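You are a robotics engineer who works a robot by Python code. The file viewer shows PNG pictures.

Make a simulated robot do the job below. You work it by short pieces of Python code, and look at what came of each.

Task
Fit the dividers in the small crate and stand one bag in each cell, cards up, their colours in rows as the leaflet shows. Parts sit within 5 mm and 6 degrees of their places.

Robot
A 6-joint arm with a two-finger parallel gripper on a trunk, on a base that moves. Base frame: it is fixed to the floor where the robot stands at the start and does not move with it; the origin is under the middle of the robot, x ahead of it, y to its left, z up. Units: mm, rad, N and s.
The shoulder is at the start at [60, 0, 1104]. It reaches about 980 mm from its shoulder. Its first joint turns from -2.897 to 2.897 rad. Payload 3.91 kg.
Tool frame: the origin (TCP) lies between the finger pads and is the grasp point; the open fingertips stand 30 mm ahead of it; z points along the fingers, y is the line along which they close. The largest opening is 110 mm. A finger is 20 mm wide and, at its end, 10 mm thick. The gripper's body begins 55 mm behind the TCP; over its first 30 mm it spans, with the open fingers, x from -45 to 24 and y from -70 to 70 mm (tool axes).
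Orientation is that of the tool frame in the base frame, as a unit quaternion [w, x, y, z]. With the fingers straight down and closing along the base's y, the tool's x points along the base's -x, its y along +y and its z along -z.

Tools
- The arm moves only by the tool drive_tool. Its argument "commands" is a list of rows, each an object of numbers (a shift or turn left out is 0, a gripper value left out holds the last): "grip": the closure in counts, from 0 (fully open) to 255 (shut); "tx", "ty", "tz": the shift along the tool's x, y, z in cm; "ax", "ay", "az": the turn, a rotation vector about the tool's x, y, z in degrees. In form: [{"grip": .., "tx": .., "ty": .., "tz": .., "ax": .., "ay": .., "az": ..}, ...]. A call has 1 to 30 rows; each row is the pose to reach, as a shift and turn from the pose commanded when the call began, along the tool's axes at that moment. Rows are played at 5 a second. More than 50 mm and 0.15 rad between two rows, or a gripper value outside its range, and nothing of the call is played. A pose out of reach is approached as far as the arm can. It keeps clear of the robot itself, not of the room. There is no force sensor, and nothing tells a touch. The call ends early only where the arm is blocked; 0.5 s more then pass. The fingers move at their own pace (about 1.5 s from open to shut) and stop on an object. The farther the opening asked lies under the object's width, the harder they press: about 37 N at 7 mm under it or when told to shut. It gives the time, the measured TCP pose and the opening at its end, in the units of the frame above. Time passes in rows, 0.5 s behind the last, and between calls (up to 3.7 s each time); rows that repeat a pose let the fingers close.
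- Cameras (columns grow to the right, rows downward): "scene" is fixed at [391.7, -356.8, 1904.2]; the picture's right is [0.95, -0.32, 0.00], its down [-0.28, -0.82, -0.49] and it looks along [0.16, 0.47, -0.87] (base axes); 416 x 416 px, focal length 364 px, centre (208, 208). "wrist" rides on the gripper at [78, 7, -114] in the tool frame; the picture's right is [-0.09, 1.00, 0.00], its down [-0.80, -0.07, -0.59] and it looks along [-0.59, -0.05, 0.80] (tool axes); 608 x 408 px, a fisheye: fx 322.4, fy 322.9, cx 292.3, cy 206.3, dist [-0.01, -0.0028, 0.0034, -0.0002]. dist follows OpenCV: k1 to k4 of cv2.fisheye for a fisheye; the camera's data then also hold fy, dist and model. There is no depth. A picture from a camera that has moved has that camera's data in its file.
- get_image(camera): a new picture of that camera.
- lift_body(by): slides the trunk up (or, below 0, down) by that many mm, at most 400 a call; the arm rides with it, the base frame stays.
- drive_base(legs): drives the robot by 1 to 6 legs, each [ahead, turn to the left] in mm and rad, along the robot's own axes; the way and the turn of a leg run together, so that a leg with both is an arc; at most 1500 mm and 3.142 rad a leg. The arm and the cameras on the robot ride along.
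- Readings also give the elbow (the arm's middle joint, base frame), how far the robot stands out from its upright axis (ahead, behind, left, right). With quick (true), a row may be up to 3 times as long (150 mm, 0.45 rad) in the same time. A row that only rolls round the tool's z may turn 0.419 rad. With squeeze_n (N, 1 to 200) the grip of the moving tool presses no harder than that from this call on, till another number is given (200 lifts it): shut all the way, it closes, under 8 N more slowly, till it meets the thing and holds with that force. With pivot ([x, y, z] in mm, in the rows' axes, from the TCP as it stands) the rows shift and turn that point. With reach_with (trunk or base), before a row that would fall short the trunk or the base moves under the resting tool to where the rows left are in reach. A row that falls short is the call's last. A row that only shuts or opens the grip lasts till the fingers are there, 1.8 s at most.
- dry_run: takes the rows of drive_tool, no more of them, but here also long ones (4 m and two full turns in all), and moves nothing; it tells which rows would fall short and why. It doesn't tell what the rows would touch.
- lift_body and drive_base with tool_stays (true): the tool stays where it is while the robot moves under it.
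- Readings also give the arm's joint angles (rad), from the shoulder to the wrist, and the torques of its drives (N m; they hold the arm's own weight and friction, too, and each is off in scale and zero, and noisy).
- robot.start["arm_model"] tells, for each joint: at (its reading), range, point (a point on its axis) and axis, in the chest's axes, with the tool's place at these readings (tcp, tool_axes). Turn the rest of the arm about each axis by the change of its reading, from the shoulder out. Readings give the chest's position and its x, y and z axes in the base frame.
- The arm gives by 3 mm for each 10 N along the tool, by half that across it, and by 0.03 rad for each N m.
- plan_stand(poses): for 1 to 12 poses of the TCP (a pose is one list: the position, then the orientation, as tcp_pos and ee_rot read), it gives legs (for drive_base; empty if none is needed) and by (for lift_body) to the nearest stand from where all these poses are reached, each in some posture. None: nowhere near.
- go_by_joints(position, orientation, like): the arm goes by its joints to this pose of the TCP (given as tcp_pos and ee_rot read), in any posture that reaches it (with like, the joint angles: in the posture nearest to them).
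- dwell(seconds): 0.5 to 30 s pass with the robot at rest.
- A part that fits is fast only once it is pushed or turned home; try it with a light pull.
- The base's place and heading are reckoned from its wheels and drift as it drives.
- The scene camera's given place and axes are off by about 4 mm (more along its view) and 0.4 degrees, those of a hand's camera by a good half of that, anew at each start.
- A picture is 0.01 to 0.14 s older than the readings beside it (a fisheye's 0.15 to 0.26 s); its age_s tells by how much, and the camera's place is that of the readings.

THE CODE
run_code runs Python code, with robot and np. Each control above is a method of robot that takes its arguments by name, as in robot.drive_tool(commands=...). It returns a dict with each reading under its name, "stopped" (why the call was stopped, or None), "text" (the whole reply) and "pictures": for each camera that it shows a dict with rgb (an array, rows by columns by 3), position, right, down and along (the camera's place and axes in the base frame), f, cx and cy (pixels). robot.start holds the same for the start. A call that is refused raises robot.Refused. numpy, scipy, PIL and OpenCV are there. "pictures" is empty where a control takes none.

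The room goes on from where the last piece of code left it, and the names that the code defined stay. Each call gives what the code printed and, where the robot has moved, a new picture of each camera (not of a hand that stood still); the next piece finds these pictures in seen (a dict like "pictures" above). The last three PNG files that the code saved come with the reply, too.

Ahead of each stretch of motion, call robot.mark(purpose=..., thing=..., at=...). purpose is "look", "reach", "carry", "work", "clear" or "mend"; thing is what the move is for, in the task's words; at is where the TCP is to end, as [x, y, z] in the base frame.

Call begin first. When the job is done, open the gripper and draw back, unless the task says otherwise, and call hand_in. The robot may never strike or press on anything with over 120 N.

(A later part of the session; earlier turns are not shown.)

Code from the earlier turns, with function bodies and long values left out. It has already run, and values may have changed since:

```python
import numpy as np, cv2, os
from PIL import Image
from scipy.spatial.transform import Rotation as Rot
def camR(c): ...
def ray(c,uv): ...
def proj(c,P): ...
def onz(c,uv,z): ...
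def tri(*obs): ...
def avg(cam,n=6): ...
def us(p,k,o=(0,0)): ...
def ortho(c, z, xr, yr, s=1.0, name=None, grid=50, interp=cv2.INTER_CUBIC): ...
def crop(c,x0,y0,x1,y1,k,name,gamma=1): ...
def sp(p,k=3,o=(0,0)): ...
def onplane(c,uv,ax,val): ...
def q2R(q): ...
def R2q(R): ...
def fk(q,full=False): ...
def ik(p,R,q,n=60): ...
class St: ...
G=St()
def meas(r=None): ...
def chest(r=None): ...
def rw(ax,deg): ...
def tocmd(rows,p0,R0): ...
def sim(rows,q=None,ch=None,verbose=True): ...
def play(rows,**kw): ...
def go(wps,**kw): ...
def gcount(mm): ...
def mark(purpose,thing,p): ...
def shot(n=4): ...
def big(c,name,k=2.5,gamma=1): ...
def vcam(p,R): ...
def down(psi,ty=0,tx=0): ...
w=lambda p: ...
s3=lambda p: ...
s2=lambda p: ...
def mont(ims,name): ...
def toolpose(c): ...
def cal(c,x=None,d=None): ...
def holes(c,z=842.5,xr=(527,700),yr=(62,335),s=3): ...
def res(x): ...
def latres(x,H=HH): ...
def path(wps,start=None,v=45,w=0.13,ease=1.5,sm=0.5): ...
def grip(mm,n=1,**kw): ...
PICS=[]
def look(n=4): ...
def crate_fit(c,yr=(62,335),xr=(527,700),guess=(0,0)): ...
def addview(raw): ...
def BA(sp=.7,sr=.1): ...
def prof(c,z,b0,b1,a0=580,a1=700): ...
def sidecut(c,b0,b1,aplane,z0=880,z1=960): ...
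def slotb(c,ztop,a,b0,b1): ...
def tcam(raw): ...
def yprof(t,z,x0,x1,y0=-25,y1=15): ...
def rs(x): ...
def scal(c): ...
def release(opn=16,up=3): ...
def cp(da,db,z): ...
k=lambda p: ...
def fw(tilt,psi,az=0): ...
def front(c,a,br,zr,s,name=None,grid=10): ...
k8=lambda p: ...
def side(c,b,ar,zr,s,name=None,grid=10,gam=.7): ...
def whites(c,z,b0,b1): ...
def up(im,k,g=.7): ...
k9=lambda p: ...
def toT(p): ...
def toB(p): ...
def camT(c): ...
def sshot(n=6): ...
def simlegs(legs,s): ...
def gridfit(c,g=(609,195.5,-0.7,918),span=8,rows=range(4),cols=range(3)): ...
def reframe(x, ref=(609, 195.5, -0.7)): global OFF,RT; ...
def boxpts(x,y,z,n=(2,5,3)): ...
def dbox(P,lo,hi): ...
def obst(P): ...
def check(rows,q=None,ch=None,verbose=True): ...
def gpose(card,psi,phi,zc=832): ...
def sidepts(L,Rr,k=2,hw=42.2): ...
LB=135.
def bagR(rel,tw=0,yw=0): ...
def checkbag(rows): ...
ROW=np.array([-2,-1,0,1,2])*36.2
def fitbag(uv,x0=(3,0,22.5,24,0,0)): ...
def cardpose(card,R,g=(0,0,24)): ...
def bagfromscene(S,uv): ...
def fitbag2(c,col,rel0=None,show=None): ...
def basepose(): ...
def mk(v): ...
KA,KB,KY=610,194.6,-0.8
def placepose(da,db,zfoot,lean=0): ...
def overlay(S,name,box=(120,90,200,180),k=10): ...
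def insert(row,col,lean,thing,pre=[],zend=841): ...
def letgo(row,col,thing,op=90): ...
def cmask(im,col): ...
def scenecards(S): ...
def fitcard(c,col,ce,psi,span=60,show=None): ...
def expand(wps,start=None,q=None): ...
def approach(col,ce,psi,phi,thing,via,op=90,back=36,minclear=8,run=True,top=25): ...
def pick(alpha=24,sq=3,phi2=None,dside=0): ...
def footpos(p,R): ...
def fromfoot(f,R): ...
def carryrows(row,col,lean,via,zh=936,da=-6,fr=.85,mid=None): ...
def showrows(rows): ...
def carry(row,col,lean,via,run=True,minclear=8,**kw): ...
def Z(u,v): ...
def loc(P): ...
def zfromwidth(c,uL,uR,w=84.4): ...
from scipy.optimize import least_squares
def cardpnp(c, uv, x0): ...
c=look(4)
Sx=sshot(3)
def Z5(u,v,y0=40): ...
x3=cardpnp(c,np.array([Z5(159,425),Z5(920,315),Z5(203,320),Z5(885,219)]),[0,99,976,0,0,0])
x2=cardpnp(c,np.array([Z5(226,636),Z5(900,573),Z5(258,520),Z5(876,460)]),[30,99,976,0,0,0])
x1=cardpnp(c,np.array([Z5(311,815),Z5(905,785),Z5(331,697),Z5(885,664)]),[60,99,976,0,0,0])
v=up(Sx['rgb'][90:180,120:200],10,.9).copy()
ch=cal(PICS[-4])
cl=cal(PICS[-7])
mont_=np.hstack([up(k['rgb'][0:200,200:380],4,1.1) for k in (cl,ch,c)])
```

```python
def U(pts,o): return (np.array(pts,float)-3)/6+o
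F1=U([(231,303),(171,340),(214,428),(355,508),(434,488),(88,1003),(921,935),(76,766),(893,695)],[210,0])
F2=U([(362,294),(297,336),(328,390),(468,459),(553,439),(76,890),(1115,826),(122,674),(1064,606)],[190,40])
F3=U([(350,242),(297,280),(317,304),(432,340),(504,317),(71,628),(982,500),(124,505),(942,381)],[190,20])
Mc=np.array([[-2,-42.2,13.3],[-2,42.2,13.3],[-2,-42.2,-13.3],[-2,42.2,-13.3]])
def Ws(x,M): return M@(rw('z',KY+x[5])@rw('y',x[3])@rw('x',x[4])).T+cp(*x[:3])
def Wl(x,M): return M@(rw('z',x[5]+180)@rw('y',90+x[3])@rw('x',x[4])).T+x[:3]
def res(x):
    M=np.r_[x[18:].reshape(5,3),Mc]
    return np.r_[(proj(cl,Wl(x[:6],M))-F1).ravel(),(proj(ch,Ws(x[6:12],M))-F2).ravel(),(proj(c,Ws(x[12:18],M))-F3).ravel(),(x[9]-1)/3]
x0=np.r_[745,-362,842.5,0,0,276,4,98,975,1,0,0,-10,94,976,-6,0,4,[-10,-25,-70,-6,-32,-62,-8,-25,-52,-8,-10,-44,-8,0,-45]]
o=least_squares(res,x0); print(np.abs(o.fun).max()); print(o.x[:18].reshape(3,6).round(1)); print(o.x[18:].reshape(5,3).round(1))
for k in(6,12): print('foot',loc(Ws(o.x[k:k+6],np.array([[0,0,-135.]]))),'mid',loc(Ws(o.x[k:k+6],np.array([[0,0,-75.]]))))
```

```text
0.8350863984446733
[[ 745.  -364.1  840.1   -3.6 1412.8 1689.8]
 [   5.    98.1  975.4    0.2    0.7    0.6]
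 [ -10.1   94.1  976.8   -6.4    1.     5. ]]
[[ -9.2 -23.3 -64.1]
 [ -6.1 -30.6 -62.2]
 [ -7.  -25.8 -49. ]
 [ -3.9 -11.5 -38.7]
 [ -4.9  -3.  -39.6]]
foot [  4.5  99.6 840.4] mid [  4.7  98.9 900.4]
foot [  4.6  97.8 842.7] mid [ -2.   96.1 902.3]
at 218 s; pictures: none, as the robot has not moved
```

```python
def placepose(da,db,zfoot,lean=0):
    Rb=rw('z',KY)@rw('y',lean)@down(180); R=Rb@G.bag[1].T
    foot=cp(da,db,zfoot)
    return foot-Rb[:,2]*LB-R@G.bag[0],R
COL={'r':98.8,'y':0,'b':-98.8}
def regrip(x,thing,rel=9,op=92,pre=[]):
    Rb=rw('z',KY+x[5])@rw('y',x[3])@down(180); G.bag=(np.array([0,0,22.]),bagR(rel,0,0))
    R=Rb@G.bag[1].T; p=cp(*x[:3])-R@G.bag[0]
    rows=path(pre+[dict(p=p+[0,0,26],R=R,g=gcount(op),v=25),dict(p=p+[0,0,5],v=18),dict(p=p,v=6)]); Qs,bad,best=check(rows); assert not bad
    mark('mend',thing,p); play(rows); r=grip(0,squeeze_n=10); assert 80<r['opening']<87
def reseat(row,col,lean=-1,da=-.5,zend=843.5):
    e,R=placepose(ROW[row]+da,COL[col],zend,lean); mark('mend',G.job[2],e)
    go([dict(p=G.p+[0,0,4],v=5),dict(p=e+[0,0,4],R=R,v=8,w=.06),dict(p=e,v=4)]); print(G.r['joint torques'])
xr3=np.array([-10.1,94.1,976.8,-6.4,0,4.7])
regrip(xr3,'red bag'); reseat(2,'r')
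c=look(4); Image.fromarray(up(c['rgb'][40:220,190:390],6,1.1)).save('m2.png')
```

```text
n 4 q end [-1.03  0.58  0.    1.73 -0.34  0.7   1.21] q4 1.68 1.73 q6 0.7 0.79 q7 1.19 1.21 bad []
  close: {}
t 219.1 tcp [594.52 286.84 997.2 ] err [-0.86 -1.6  -0.81] [-0.09 -0.03 -0.1 ] open 91.4 stop None
t 220.1 tcp [595.73 288.51 997.  ] err [ 0.35  0.07 -1.01] [-0.12 -0.14  0.  ] open 84.2 stop None
t 221.6 tcp [604.59 294.22 998.5 ] err [-0.11  0.74 -1.65] [-0.11 -0.12 -0.25] open 84.2 stop None
[-0.58, -23.3, -1.73, -6.49, -0.4, -0.05, -0.01]
rest [606.   293.07 999.69] vs cmd [ 1.3  -0.41 -0.46] [-0.17 -0.25 -0.08]
at 222 s; pictures: scene, wrist, m2.png
```

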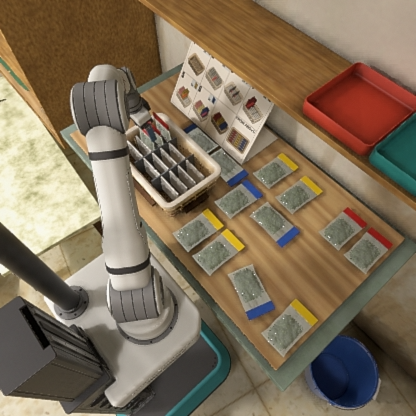

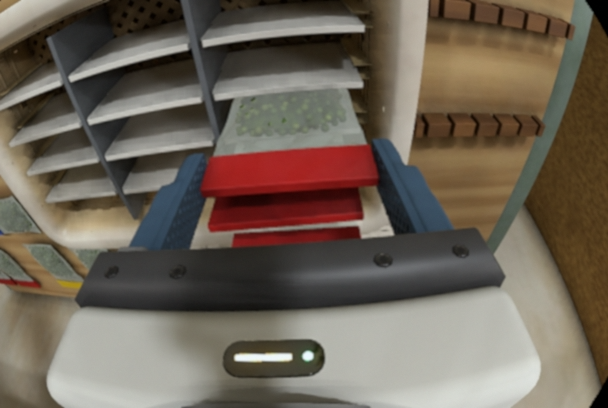

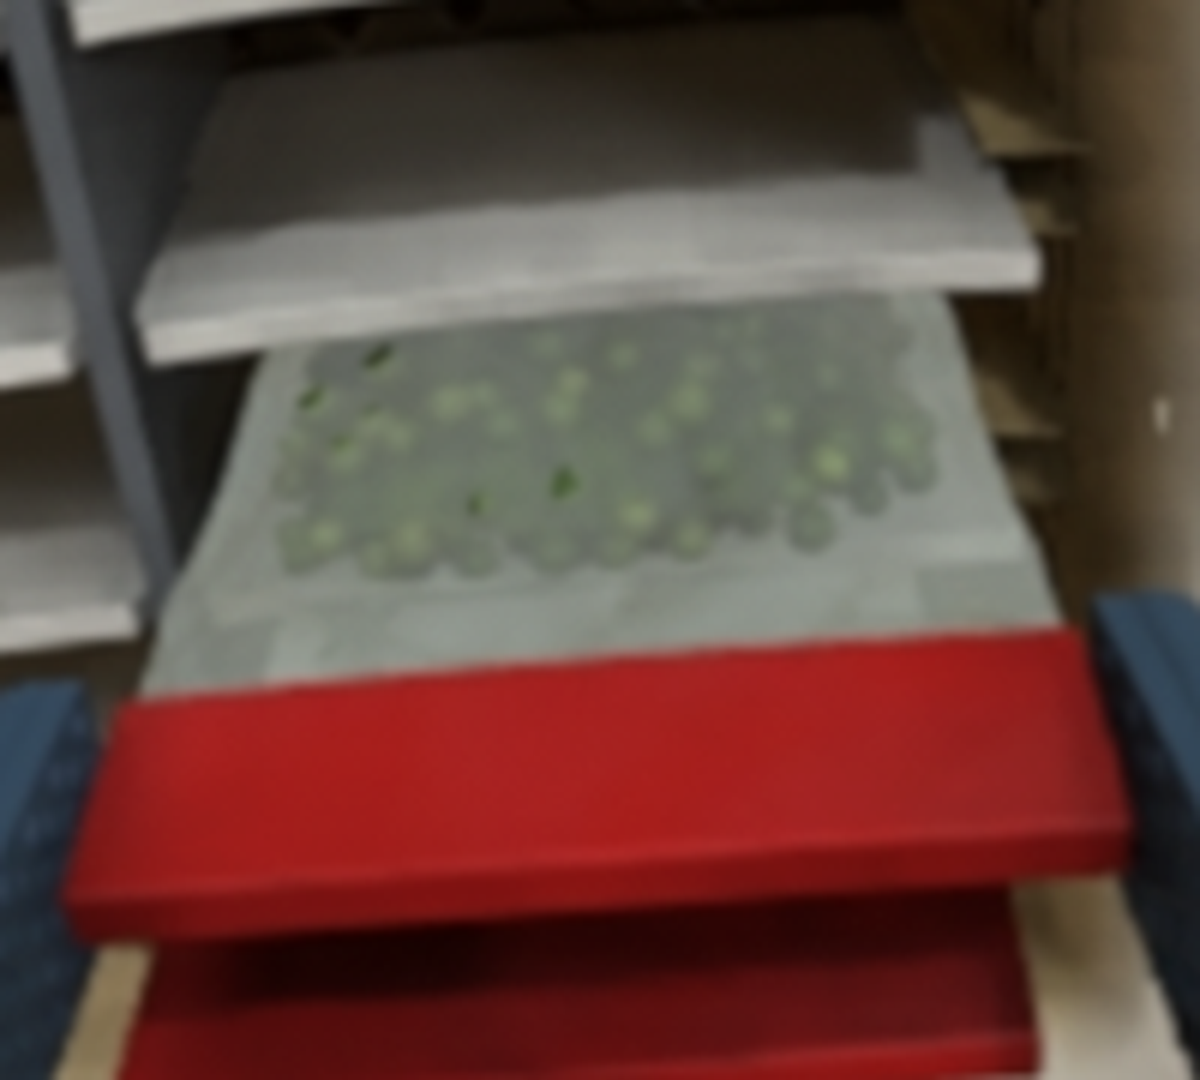

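```python
MF=np.r_[o.x[18:].reshape(5,3),Mc]
def featpnp(c,F,x0=(0,98,977,0,0,0)):
    oo=least_squares(lambda x:(proj(c,Ws(x,MF))-F).ravel(),x0); print(oo.x.round(1),np.abs(oo.fun).max().round(2),'foot',loc(Ws(oo.x,np.array([[0,0,-135.]])))); return oo.x
F=U([(377,355),(311,397),(340,447),(477,502),(565,482),(63,902),(1131,824),(122,706),(1076,627)],[190,40])
featpnp(c,F); cardpnp(c,F[5:],[0,98,977,0,0,0])
for u in U([(137,322),(1040,252)],[190,40]): print('div',loc(onz(c,u,919)))
mark('clear','red bag',G.p+[-4,0,40]); play([(G.p,G.R,gcount(91))]*2)
c=look(4); Image.fromarray(up(c['rgb'][40:220,190:390],6,1.1)).save('m2.png')
```

```text
[ -1.3  98.1 976.   -1.5   1.5   1. ] 0.77 foot [  2.2 101.6 841.1]
card da,db,z,lean,roll,yaw [ -1.3  98.  975.9  -1.5   1.3   0.9] res 0.5 mid [  0.3  99.4 916. ] foot [  2.3 101.1 841. ]
div [-20.   53.5 919. ]
div [-18.8 145.8 919. ]
t 222.3 tcp [604.71 294.5  998.2 ] err [ 0.    1.01 -1.95] [-0.11 -0.12 -0.25] open 91.4 stop None
rest [606.2  293.3  999.38] vs cmd [ 1.5  -0.18 -0.76] [-0.18 -0.25 -0.08]
at 222 s; pictures: scene, wrist, m2.png
```

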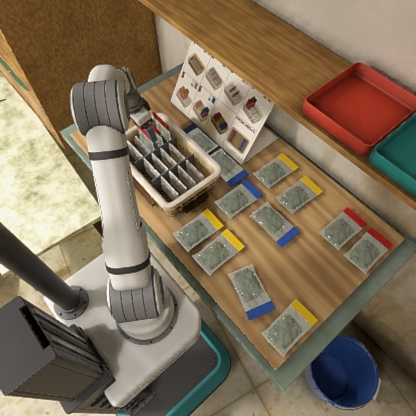

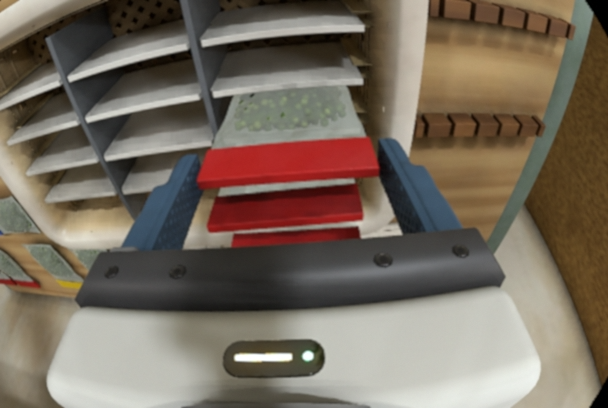

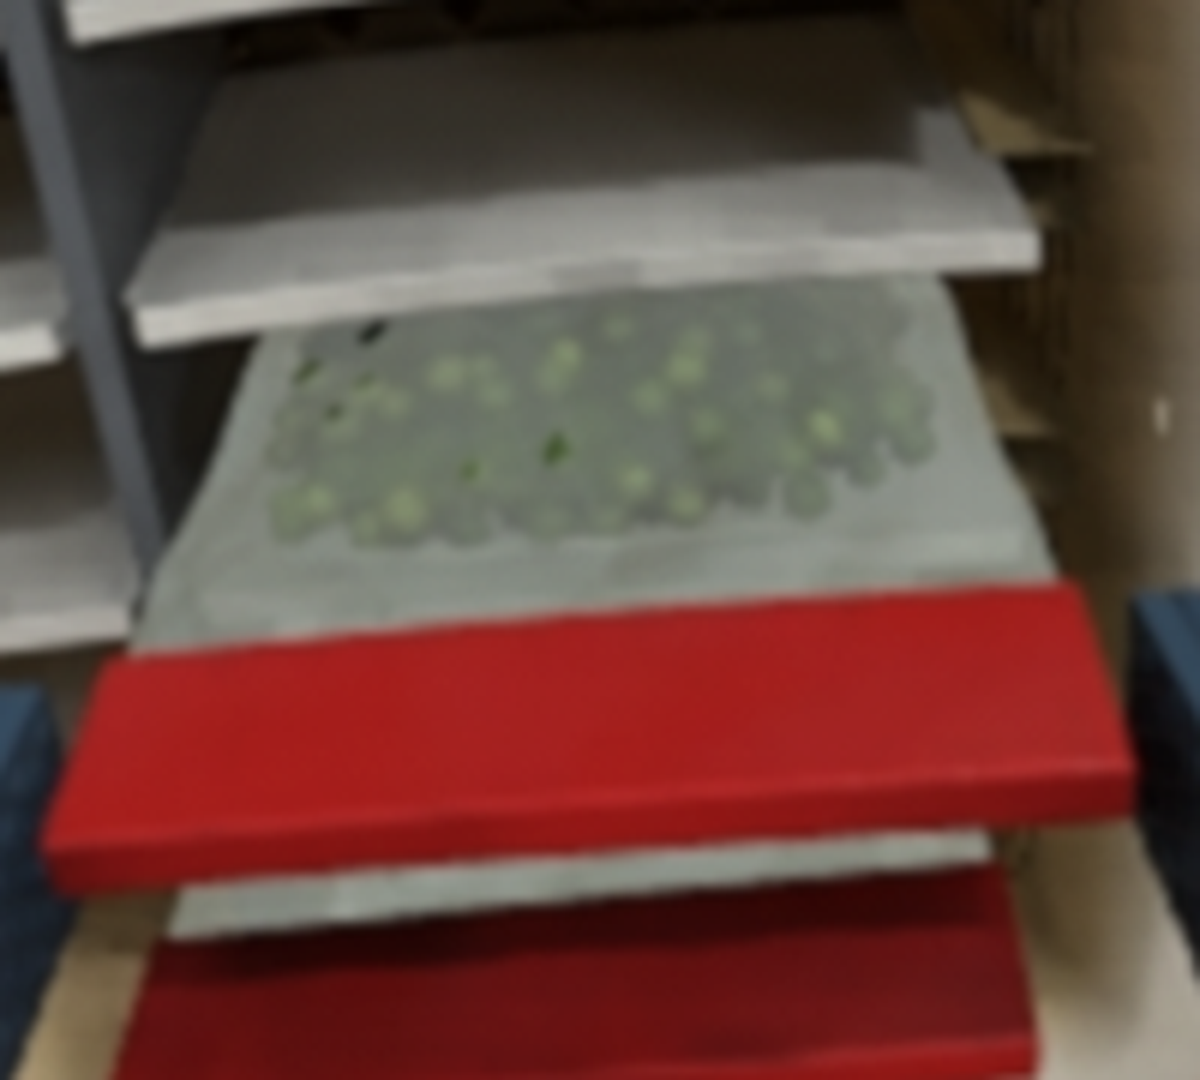

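```python
c=look(4)
F=U([(372,329),(306,373),(334,411),(469,470),(556,447),(42,852),(1137,765),(103,662),(1074,581)],[190,40])
featpnp(c,F); cardpnp(c,F[5:],[0,98,977,0,0,0])
for u in U([(125,298),(1040,232)],[190,40]): print('div',loc(onz(c,u,919)))
Image.fromarray(up(c['rgb'][110:260,180:400],5,1.1)).save('m2.png')
```

```text
rest [606.2  293.3  999.38] vs cmd [ 1.5  -0.18 -0.76] [-0.18 -0.25 -0.08]
[ -6.4  98.1 975.7  -3.4   1.4   1. ] 1.24 foot [  1.5 101.6 841. ]
card da,db,z,lean,roll,yaw [ -6.3  98.2 975.6  -2.9   0.3   0.2] res 0.47 mid [ -3.2  98.5 915.6] foot [  0.6  98.8 840.7]
div [-22.8  53.2 919. ]
div [-21.  145.8 919. ]
at 222 s; pictures: m2.png
```

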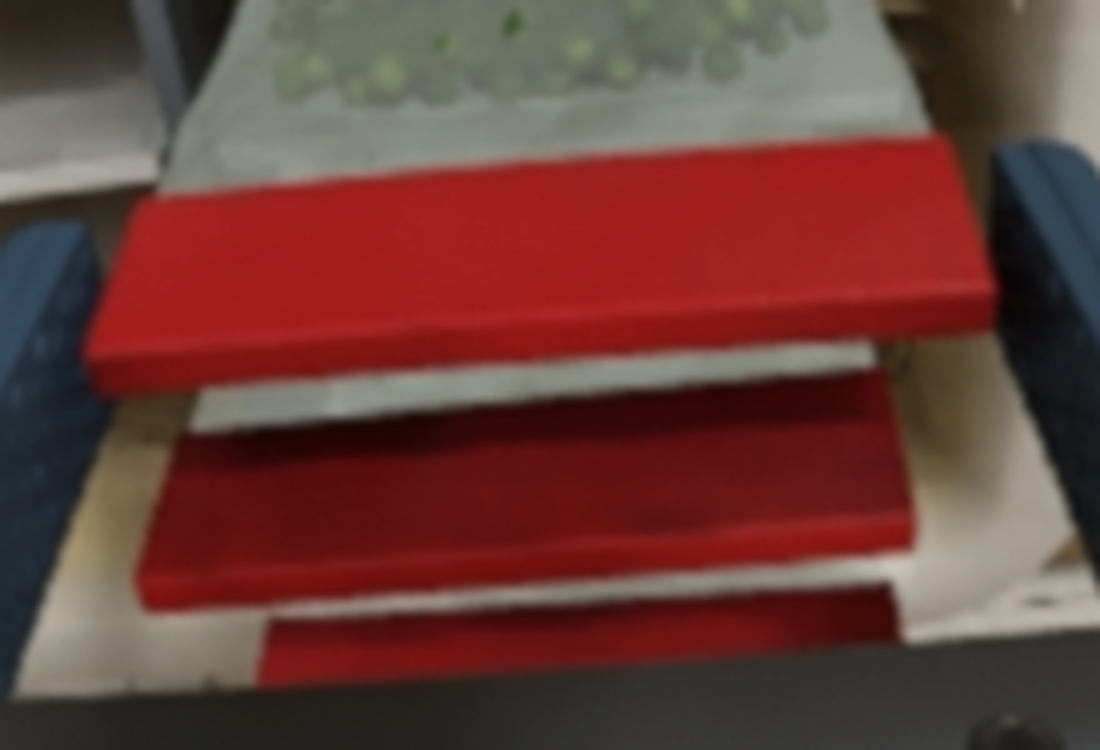

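```python
def U5(pts,o,k=5): return (np.array(pts,float)-k/2)/k+o
x2b=cardpnp(c,U5([(134,578),(914,512),(180,436),(884,368)],[180,110]),[30,98,977,0,0,0])
def slide_regrip(x,thing,rel=9,op=102):
    Rb=rw('z',KY+x[5])@rw('y',x[3])@down(180); G.bag=(np.array([0,0,22.]),bagR(rel,0,0))
    R=Rb@G.bag[1].T; p=cp(*x[:3])-R@G.bag[0]
    rows=path([dict(p=G.p+[2,0,0],g=gcount(op),n=1),dict(p=p-[3,0,0],R=R,v=13),dict(p=p,g=gcount(94),v=5)]); Qs,bad,best=check(rows); assert not bad
    mark('mend',thing,p); play(rows); r=grip(0,squeeze_n=10); assert 80<r['opening']<87
x=(x2+x2b)/2; x[0]=x2b[0]-.5; print(x)
slide_regrip(x,'red bag'); reseat(3,'r',lean=-.7,da=-1.5)
c=look(4); Image.fromarray(up(c['rgb'][80:260,180:400],5,1.1)).save('m2.png')
```

```text
card da,db,z,lean,roll,yaw [ 27.2  93.1 974.3  -8.9   1.4   2.6] res 0.44 mid [ 36.4  95.  915. ] foot [ 48.   97.3 841. ]
[ 26.66  93.49 975.51  -8.01   0.97   2.41]
n 5 q end [-0.99  0.62  0.    1.67 -0.37  0.71  1.22] q4 1.64 1.67 q6 0.71 0.8 q7 1.15 1.23 bad []
  close: {}
t 224.5 tcp [631.68 287.88 994.2 ] err [ 0.15  0.35 -2.35] [-0.24 -0.1  -0.15] open 95.3 stop None
t 226.1 tcp [630.75 288.79 995.3 ] err [-0.78  1.26 -1.25] [-0.24 -0.1  -0.15] open 84.2 stop None
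t 227.7 tcp [640.95 291.92 998.4 ] err [ 0.23 -1.06 -1.78] [ 0.06 -0.11 -0.23] open 84.1 stop None
[0.38, -24.75, -1.45, -6.18, -0.37, -0.09, 0.0]
rest [639.89 292.96 999.44] vs cmd [-0.84 -0.02 -0.73] [ 0.16 -0.02 -0.2 ]
at 228 s; pictures: scene, wrist, m2.png
```

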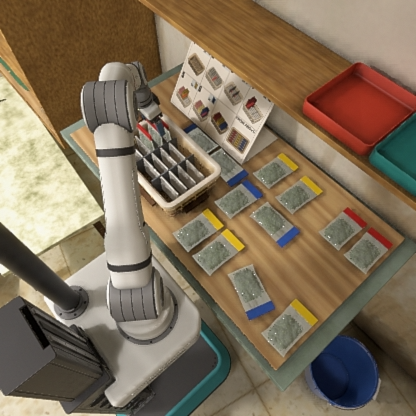

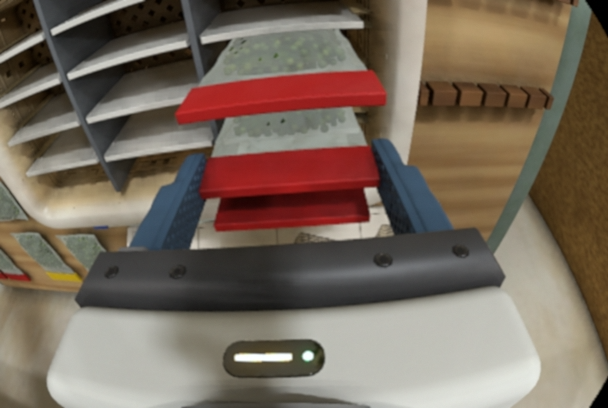

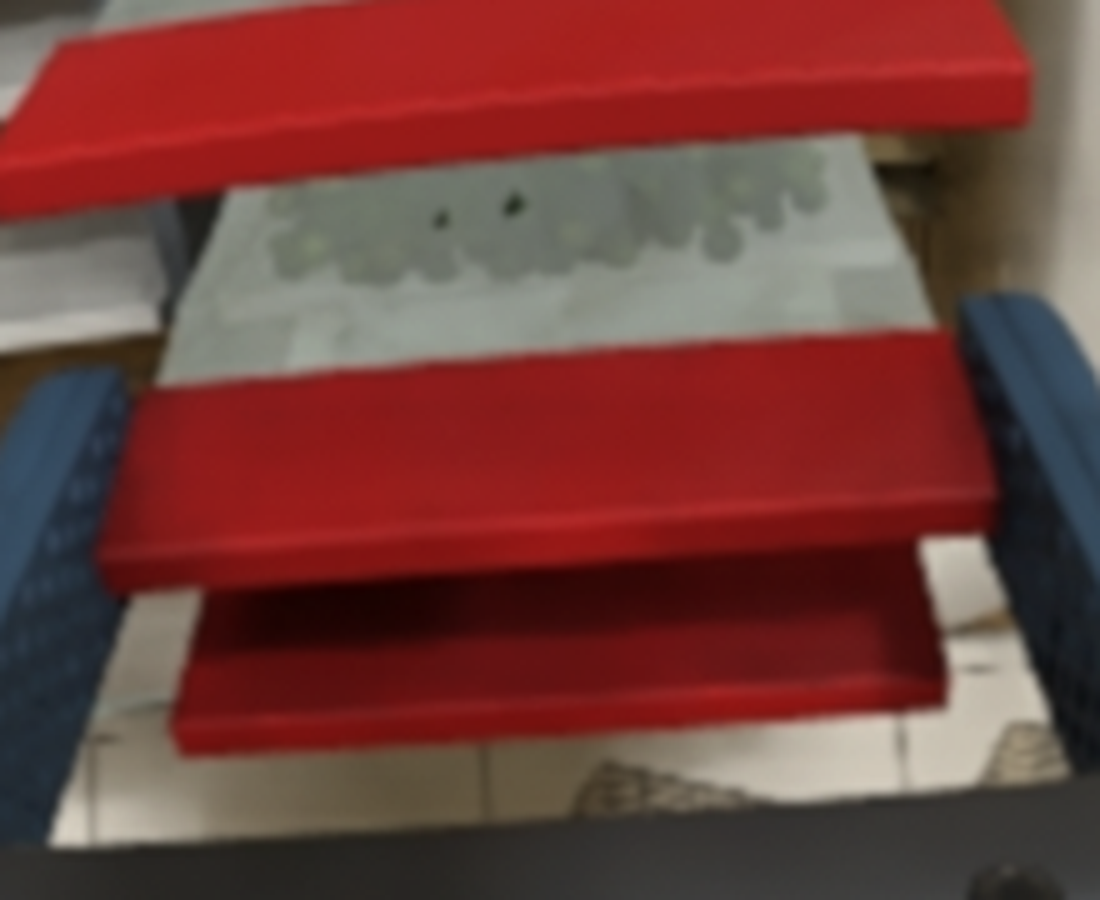

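```python
def featpnp(c,F,idx=None,x0=(0,98,977,0,0,0)):
    M=MF if idx is None else MF[idx]
    oo=least_squares(lambda x:(proj(c,Ws(x,M))-F).ravel(),x0); print(oo.x.round(1),np.abs(oo.fun).max().round(2),'foot',loc(Ws(oo.x,np.array([[0,0,-135.]])))); return oo.x
F=U5([(441,219),(514,204),(97,560),(1000,494),(141,392),(948,329)],[180,80])
featpnp(c,F,[3,4,5,6,7,8],(36,98,977,0,0,0)); cardpnp(c,F[2:],[36,98,977,0,0,0])
print('R1',zfromwidth(c,*U5([(171,724),(948,672)],[180,80])))
Image.fromarray(up(c['rgb'][10:140,165:400],5,1.1)).save('m2.png')
```

```text
[ 31.5  98.7 977.7  -0.5   0.7  -0.1] 0.92 foot [ 32.8 100.4 842.7]
card da,db,z,lean,roll,yaw [ 31.6  98.7 977.6  -0.8   0.2  -0.6] res 0.61 mid [ 32.5  98.9 917.6] foot [ 33.5  99.1 842.6]
R1 (array([ 59.6,  97.2, 985. ]), np.float64(1.7))
at 228 s; pictures: m2.png
```

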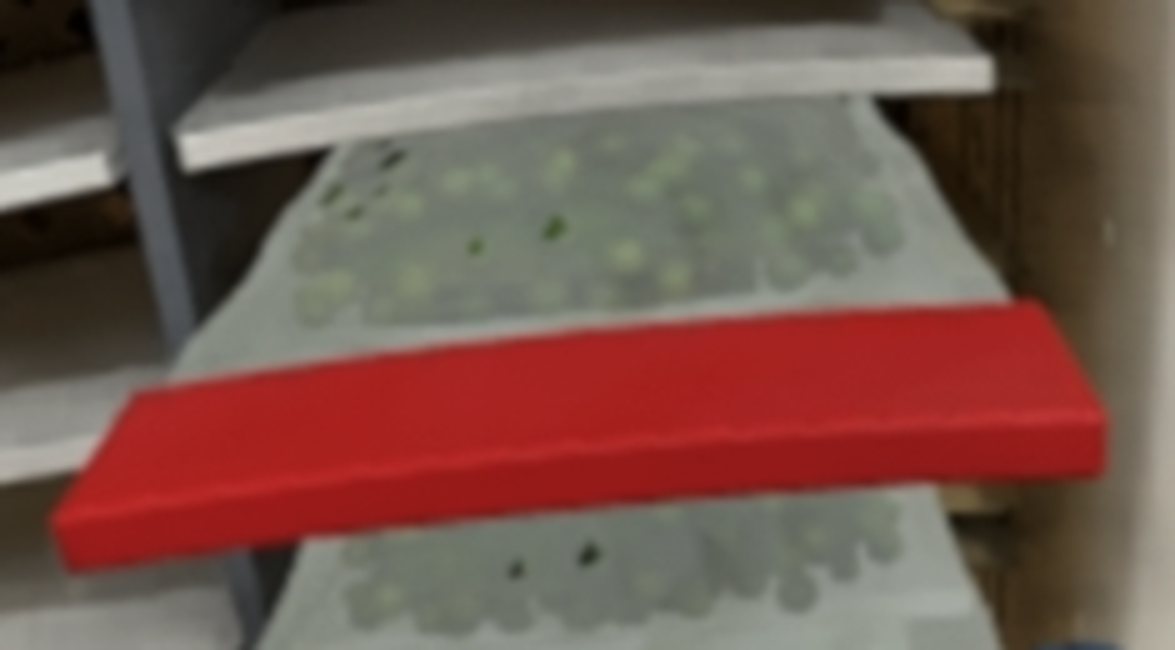

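```python
mark('clear','red bag',G.p); play([(G.p,G.R,gcount(92))]*2)
c=look(4); Image.fromarray(up(c['rgb'][80:260,180:400],5,1.1)).save('m2.png')
```

```text
t 228.4 tcp [641.3 292.  998.1] err [ 0.58 -0.98 -2.08] [-0.15  0.05 -0.14] open 91.7 stop None
rest [641.01 291.34 998.65] vs cmd [ 0.29 -1.64 -1.52] [ 0.01  0.1  -0.12]
at 228 s; pictures: scene, wrist, m2.png
```

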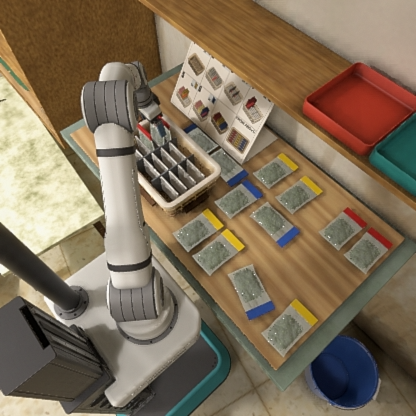

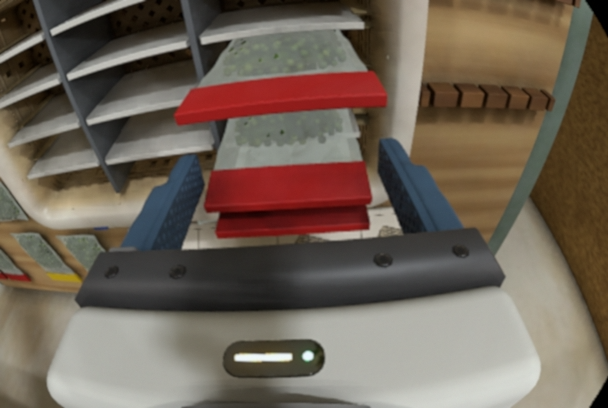

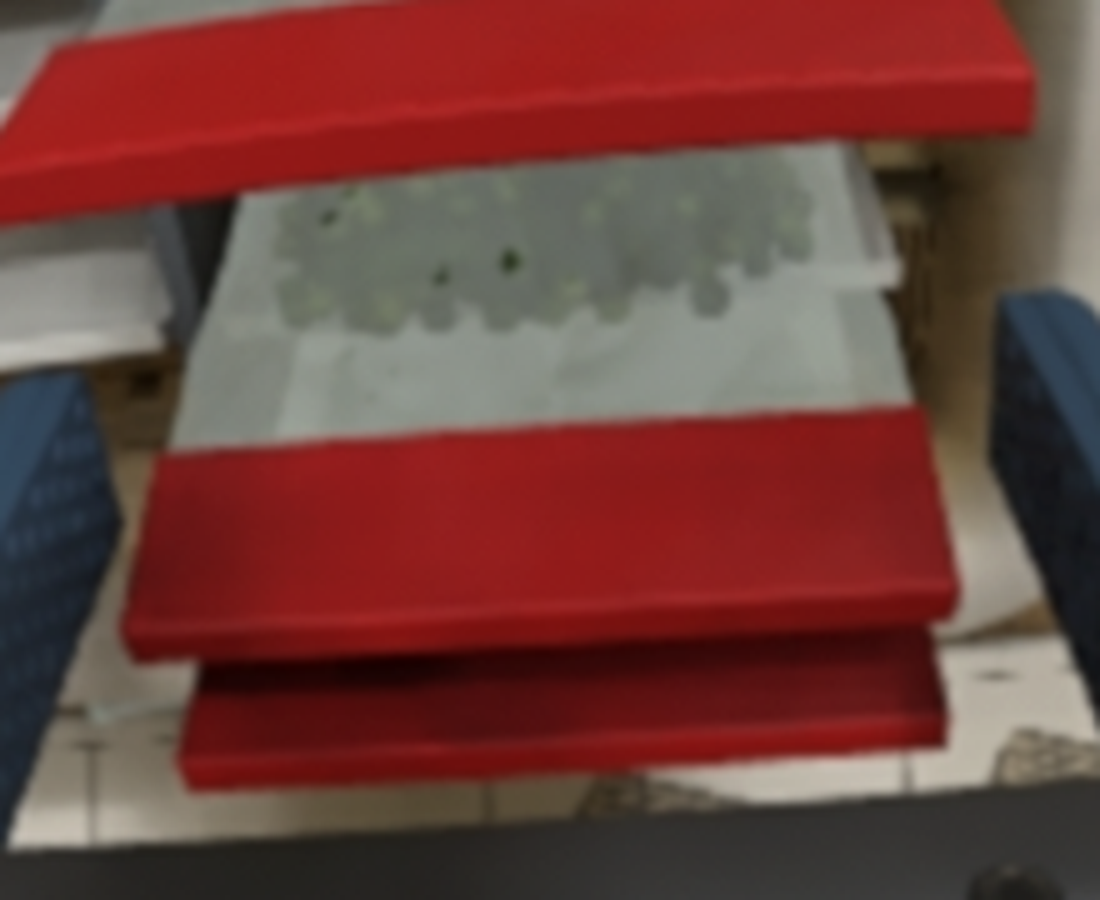

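```python
c=look(4)
F=U5([(329,217),(441,275),(510,260),(121,631),(960,584),(158,458),(921,405)],[180,80])
featpnp(c,F,[2,3,4,5,6,7,8],(36,98,977,0,0,0)); cardpnp(c,F[3:],[36,98,977,0,0,0])
print('R1',zfromwidth(c,*U5([(178,762),(948,710)],[180,80])))
Image.fromarray(up(c['rgb'][150:260,190:390],6,1.1)).save('m2.png')
Sx=sshot(3); Image.fromarray(up(Sx['rgb'][90:180,120:200],10,.9)).save('o.png')
```

```text
rest [641.01 291.34 998.65] vs cmd [ 0.29 -1.64 -1.52] [ 0.01  0.1  -0.12]
[ 45.1  95.  973.7   3.9   1.5   0. ] 1.05 foot [ 35.9  98.5 839.1]
card da,db,z,lean,roll,yaw [ 45.2  95.  973.8   2.6   1.   -0.4] res 0.6 mid [ 42.5  96.1 913.9] foot [ 39.2  97.5 839. ]
R1 (array([ 64.7,  95.5, 986.2]), np.float64(1.3))
at 228 s; pictures: m2.png, o.png
```

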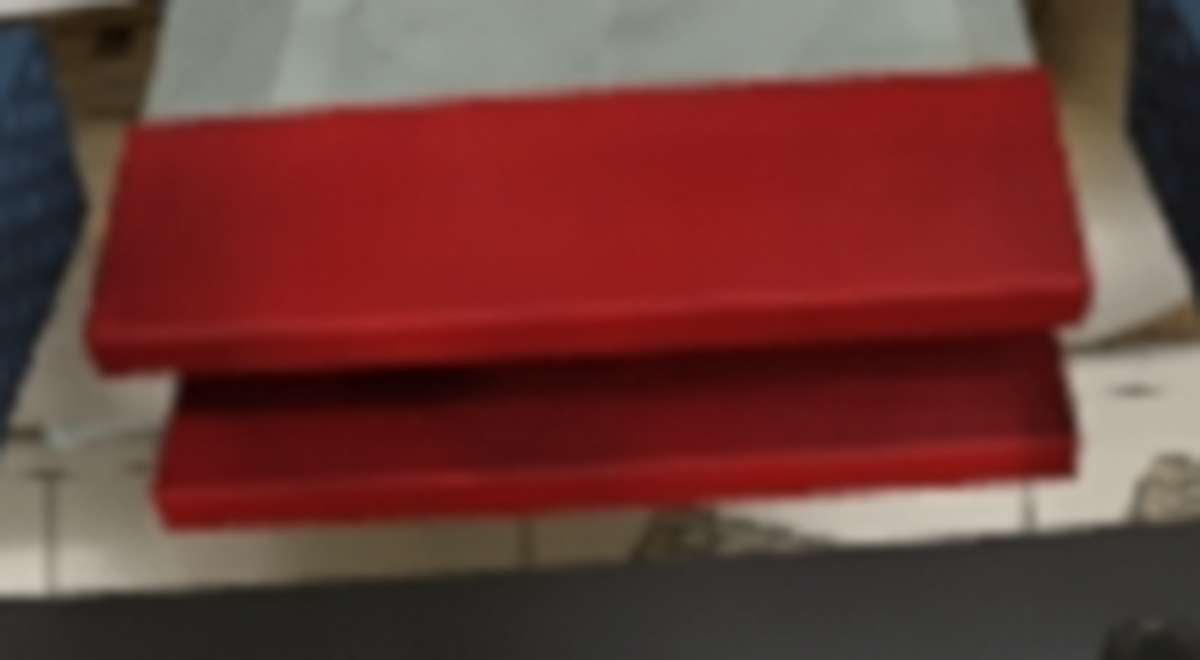

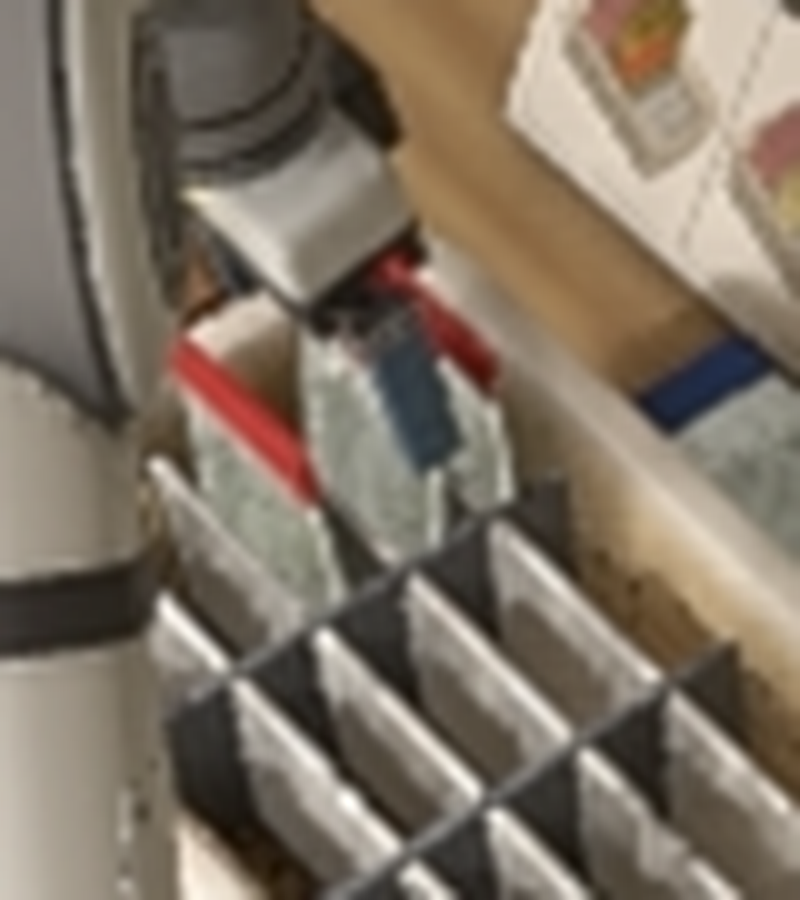

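```python
x=np.array([66.5,97,976,-5.1,0,.8])
Rb=rw('z',KY+x[5])@rw('y',x[3])@down(180); G.bag=(np.array([3,0,22.]),bagR(5,0,0))
R=Rb@G.bag[1].T; p=cp(*x[:3])-R@G.bag[0]; print(G.p,p)
rows=path([dict(p=G.p+[2,0,0],g=gcount(99),n=1),dict(p=p-[3,0,0],R=R,v=13),dict(p=p,g=gcount(94),v=5)]); Qs,bad,best=check(rows); assert not bad
mark('mend','red bag',p); play(rows); r=grip(0,squeeze_n=10); assert 80<r['opening']<87
c=look(4); Image.fromarray(up(c['rgb'][80:260,180:400],5,1.1)).save('m2.png')
```

```text
[ 640.72  292.98 1000.18] [676.94 290.66 998.19]
n 6 q end [-0.9   0.71  0.    1.48 -0.18  0.85  1.01] q4 1.48 1.56 q6 0.83 0.85 q7 1.01 1.08 bad []
  close: {}
t 230.2 tcp [676.98 290.4  997.1 ] err [ 0.03 -0.26 -1.09] [-0.17  0.08 -0.1 ] open 95.5 stop None
t 231.4 tcp [676.75 290.39 997.6 ] err [-0.19 -0.28 -0.59] [-0.06  0.06 -0.09] open 84.3 stop None
rest [678.14 290.17 997.72] vs cmd [ 1.2  -0.49 -0.47] [ 0.02 -0.01 -0.05]
at 231 s; pictures: scene, wrist, m2.png
```

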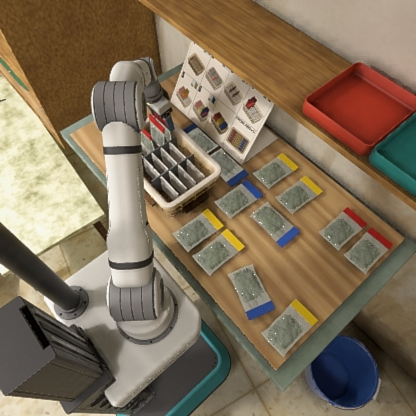

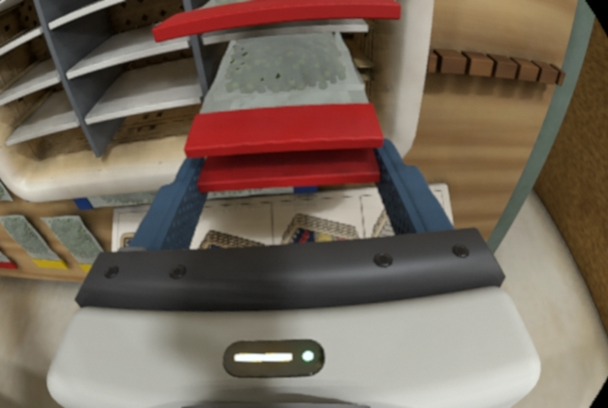

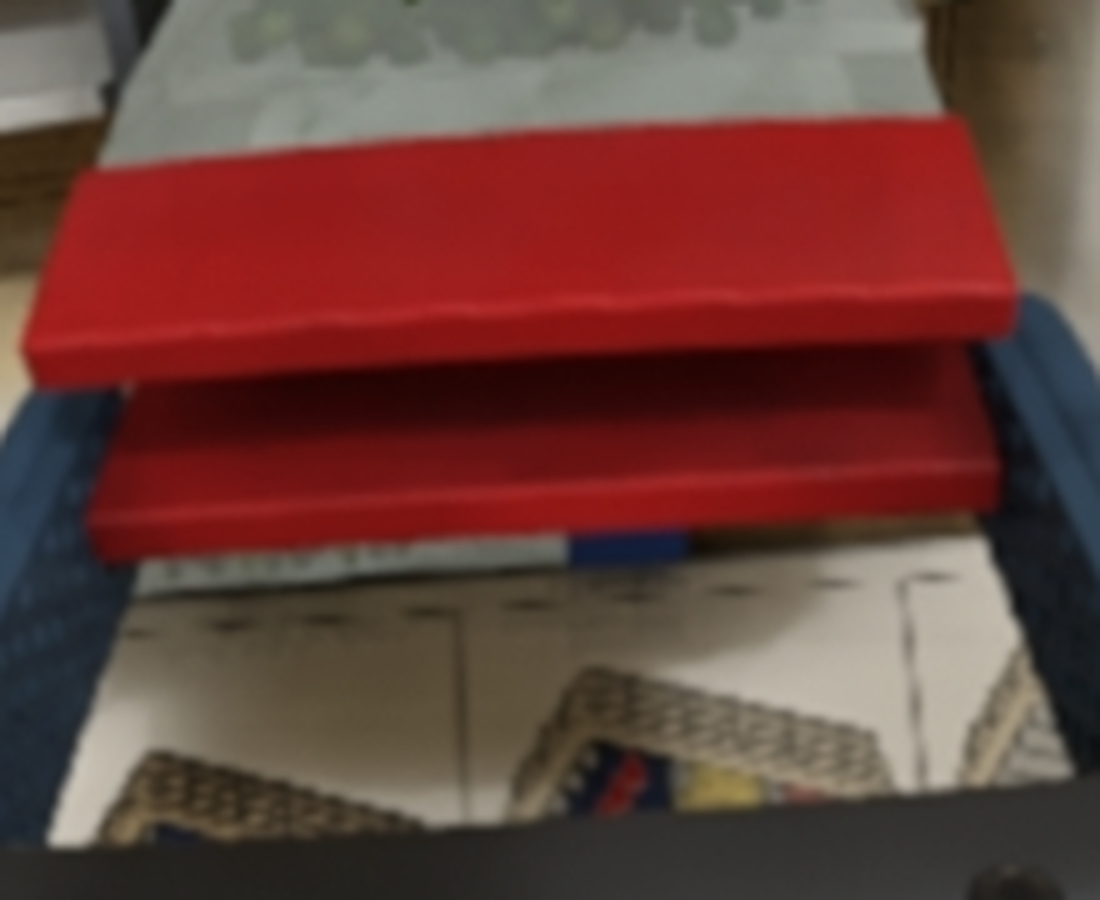

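```python
t,yw=zfromwidth(c,*U5([(87,517),(1001,459)],[180,80])); print('R1 top',t,yw)
print('R2'); cardpnp(c,U5([(21,349),(1018,286),(81,173),(962,118)],[180,80]),[44,98,977,0,0,0])
pt,Rt=toolpose(PICS[-1])
def inhand(x):
    pt,Rt=toolpose(PICS[-1]); Rb=rw('z',KY+x[5])@rw('y',x[3])@rw('x',x[4])@down(180)
    G.bag=(Rt.T@(cp(*x[:3])-pt),Rt.T@Rb); print('in hand',G.bag[0],np.degrees(Rot.from_matrix(G.bag[1]).as_rotvec()))
ln=np.degrees((t[0]+2-79.2)/148.3); xx=np.array([t[0]+2-13.3*np.radians(ln),t[1],t[2]-13.3,ln,0,-yw]); print(xx)
inhand(xx)
print(placepose(ROW[4]+2.8,COL['r'],843.5,-2)[0],G.p)
```

```text
R1 top [ 64.4  96.4 987.4] 1.3
R2
card da,db,z,lean,roll,yaw [ 45.6  95.9 974.8   3.8   1.   -0.3] res 0.63 mid [ 41.6  96.9 915. ] foot [ 36.7  98.3 840.1]
[ 67.55  96.4  974.1   -4.95   0.    -1.3 ]
in hand [ 3.41 -0.13 23.38] [0.28 5.16 2.03]
[ 682.33  292.5  1002.04] [676.94 290.66 998.19]
at 231 s; pictures: none, as the robot has not moved
```

```python
xx[5]=-.5; inhand(xx)
reseat(4,'r',lean=-2,da=3,zend=841.5)
mark('clear','red bag',G.p+[-4,0,42]); play([(G.p,G.R,gcount(92))]*2)
p=G.p+[-12,0,48]; go([dict(p=G.p+[-1,0,26],v=22),dict(p=p+[1,0,-3],v=20),dict(p=p,v=5)])
c=look(4); Image.fromarray(up(c['rgb'][0:200,170:400],5,1.1)).save('m2.png')
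Sx=sshot(3); Image.fromarray(up(Sx['rgb'][90:180,120:200],10,.9)).save('o.png')
```

```text
in hand [ 3.41 -0.13 23.38] [0.18 5.17 1.24]
t 232.4 tcp [683.05 292.39 998.4 ] err [ 0.52 -0.12 -1.64] [-0.22 -0.06 -0.  ] open 84.1 stop None
[-0.47, -26.22, -1.2, -6.66, -0.33, -0.06, 0.04]
t 233.4 tcp [682.81 292.59 998.1 ] err [ 0.28  0.09 -1.94] [-0.22 -0.06 -0.  ] open 91.9 stop None
t 234.6 tcp [ 669.48  293.2  1046.7 ] err [-1.05  0.69 -1.34] [-0.22 -0.06 -0.  ] open 91.9 stop None
rest [ 670.78  292.18 1047.12] vs cmd [ 0.25 -0.32 -0.92] [-0.06 -0.09  0.09]
at 235 s; pictures: scene, wrist, m2.png, o.png
```

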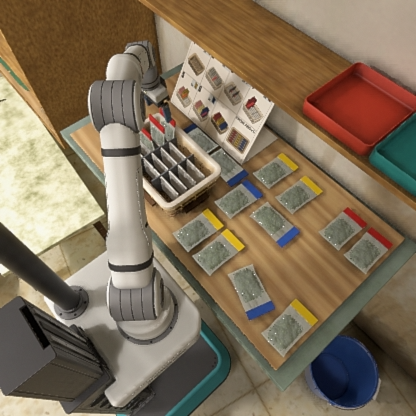

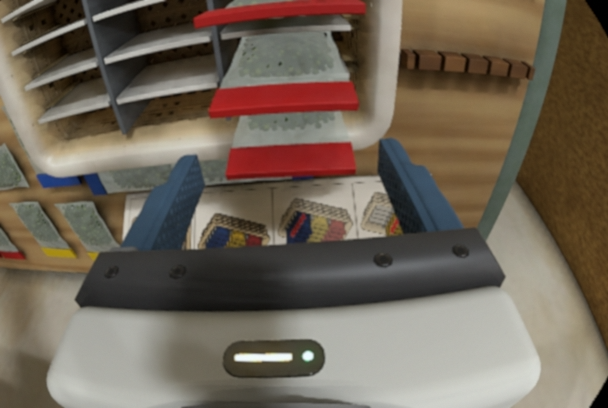

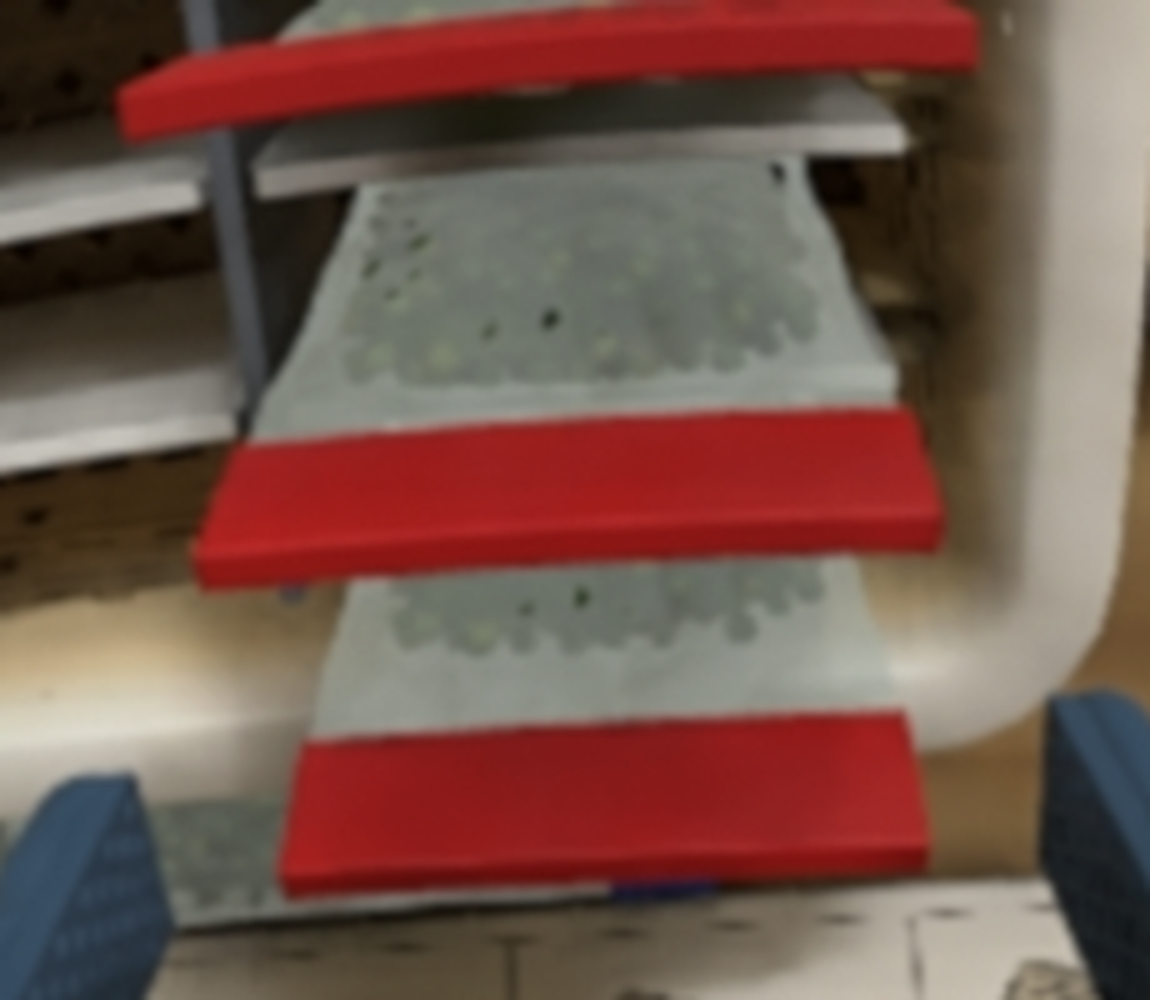

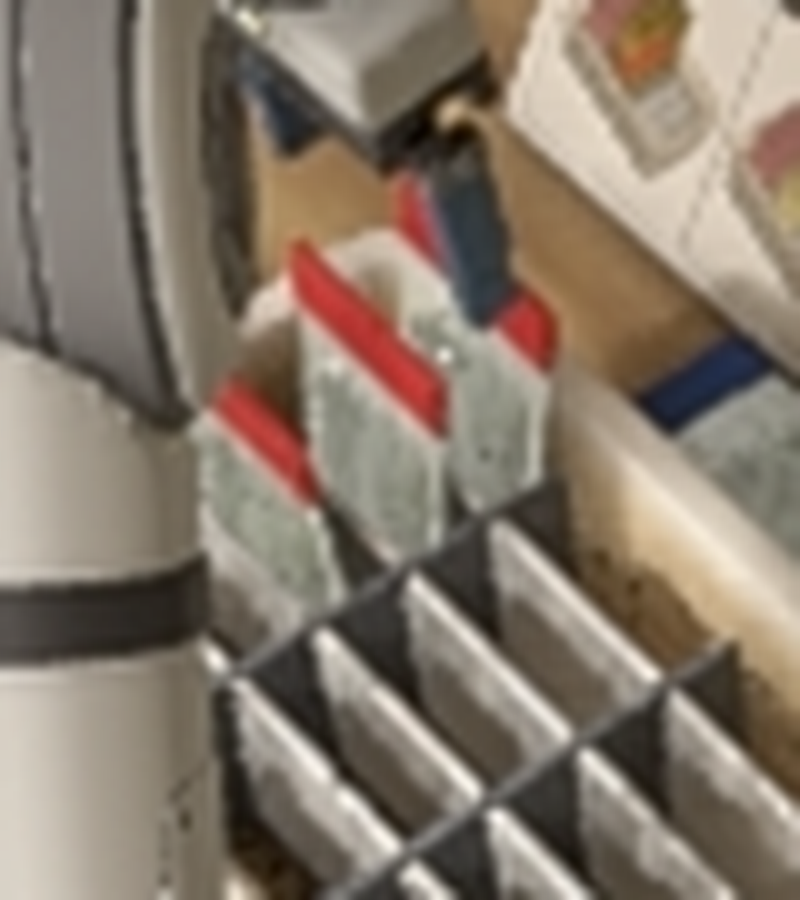

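```python
c=look(4)
F=U5([(526,608),(582,597),(279,880),(931,845),(303,746),(905,711)],[170,0])
xr1=featpnp(c,F,[3,4,5,6,7,8],(80,98,977,0,0,0)); cardpnp(c,F[2:],[80,98,977,0,0,0])
F=U5([(419,242),(372,267),(392,294),(489,330),(550,318),(192,551),(945,509),(237,447),(905,407)],[170,0])
xr2=featpnp(c,F,None,(40,98,977,0,0,0)); cardpnp(c,F[5:],[40,98,977,0,0,0])
print('R3',zfromwidth(c,*U5([(116,95),(979,18)],[170,0])))
for u in U5([(253,166),(903,124),(232,412),(0,447),(198,180)],[170,0]): print('div',loc(onz(c,u,919)))
```

```text
rest [ 670.78  292.18 1047.12] vs cmd [ 0.25 -0.32 -0.92] [-0.06 -0.09  0.09]
[ 91.7  97.8 974.1   8.2   1.6   0.9] 0.37 foot [ 72.5 101.4 840.5]
card da,db,z,lean,roll,yaw [ 91.7  97.8 974.3   7.6   1.2   0.5] res 0.43 mid [ 83.7  99.  914.8] foot [ 73.7 100.5 840.5]
[ 45.   96.8 974.1   4.5   1.5  -0.1] 0.65 foot [ 34.5 100.4 839.6]
card da,db,z,lean,roll,yaw [ 45.   96.8 974.3   3.8   0.8  -0.4] res 0.43 mid [ 41.1  97.7 914.4] foot [ 36.1  98.7 839.6]
R3 (array([-10.7,  98.8, 989. ]), np.float64(0.1))
div [ 13.7  54.  919. ]
div [ 14.3 146.  919. ]
div [ 52.2  44.5 919. ]
div [ 52.2   5.9 919. ]
div [ 14.6  45.7 919. ]
at 235 s; pictures: none, as the robot has not moved
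```

```python
x=np.array([91.7,97.8,974.6,7.95,0,.7])
regrip(x,'red bag',rel=12,op=93)
reseat(4,'r',lean=-2.5,da=3.5,zend=842)
mark('clear','red bag',G.p); play([(G.p,G.R,gcount(93))]*2)
c=look(4); Image.fromarray(up(c['rgb'][60:240,170:400],5,1.1)).save('m2.png')
```

```text
n 5 q end [-0.84  0.78  0.    1.35 -0.06  0.97  0.88] q4 1.34 1.4 q6 0.97 1.01 q7 0.87 0.92 bad []
  close: {}
t 236.0 tcp [701.9  291.29 995.  ] err [ 0.39  0.18 -1.55] [-0.24 -0.22  0.05] open 91.9 stop None
t 237.4 tcp [701.82 291.11 995.3 ] err [ 0.32 -0.01 -1.25] [-0.11 -0.13  0.05] open 84.1 stop None
t 239.1 tcp [675.68 293.08 997.1 ] err [-0.2   0.59 -1.07] [-0.05  0.26 -0.16] open 84.0 stop None
[0.22, -25.23, -1.74, -5.96, -0.21, 0.06, 0.03]
t 239.8 tcp [674.75 292.38 996.4 ] err [-1.13 -0.11 -1.77] [-0.05  0.26 -0.16] open 92.9 stop None
rest [677.16 292.22 996.49] vs cmd [ 1.28 -0.27 -1.68] [ 0.02  0.22 -0.14]
at 240 s; pictures: scene, wrist, m2.png
```

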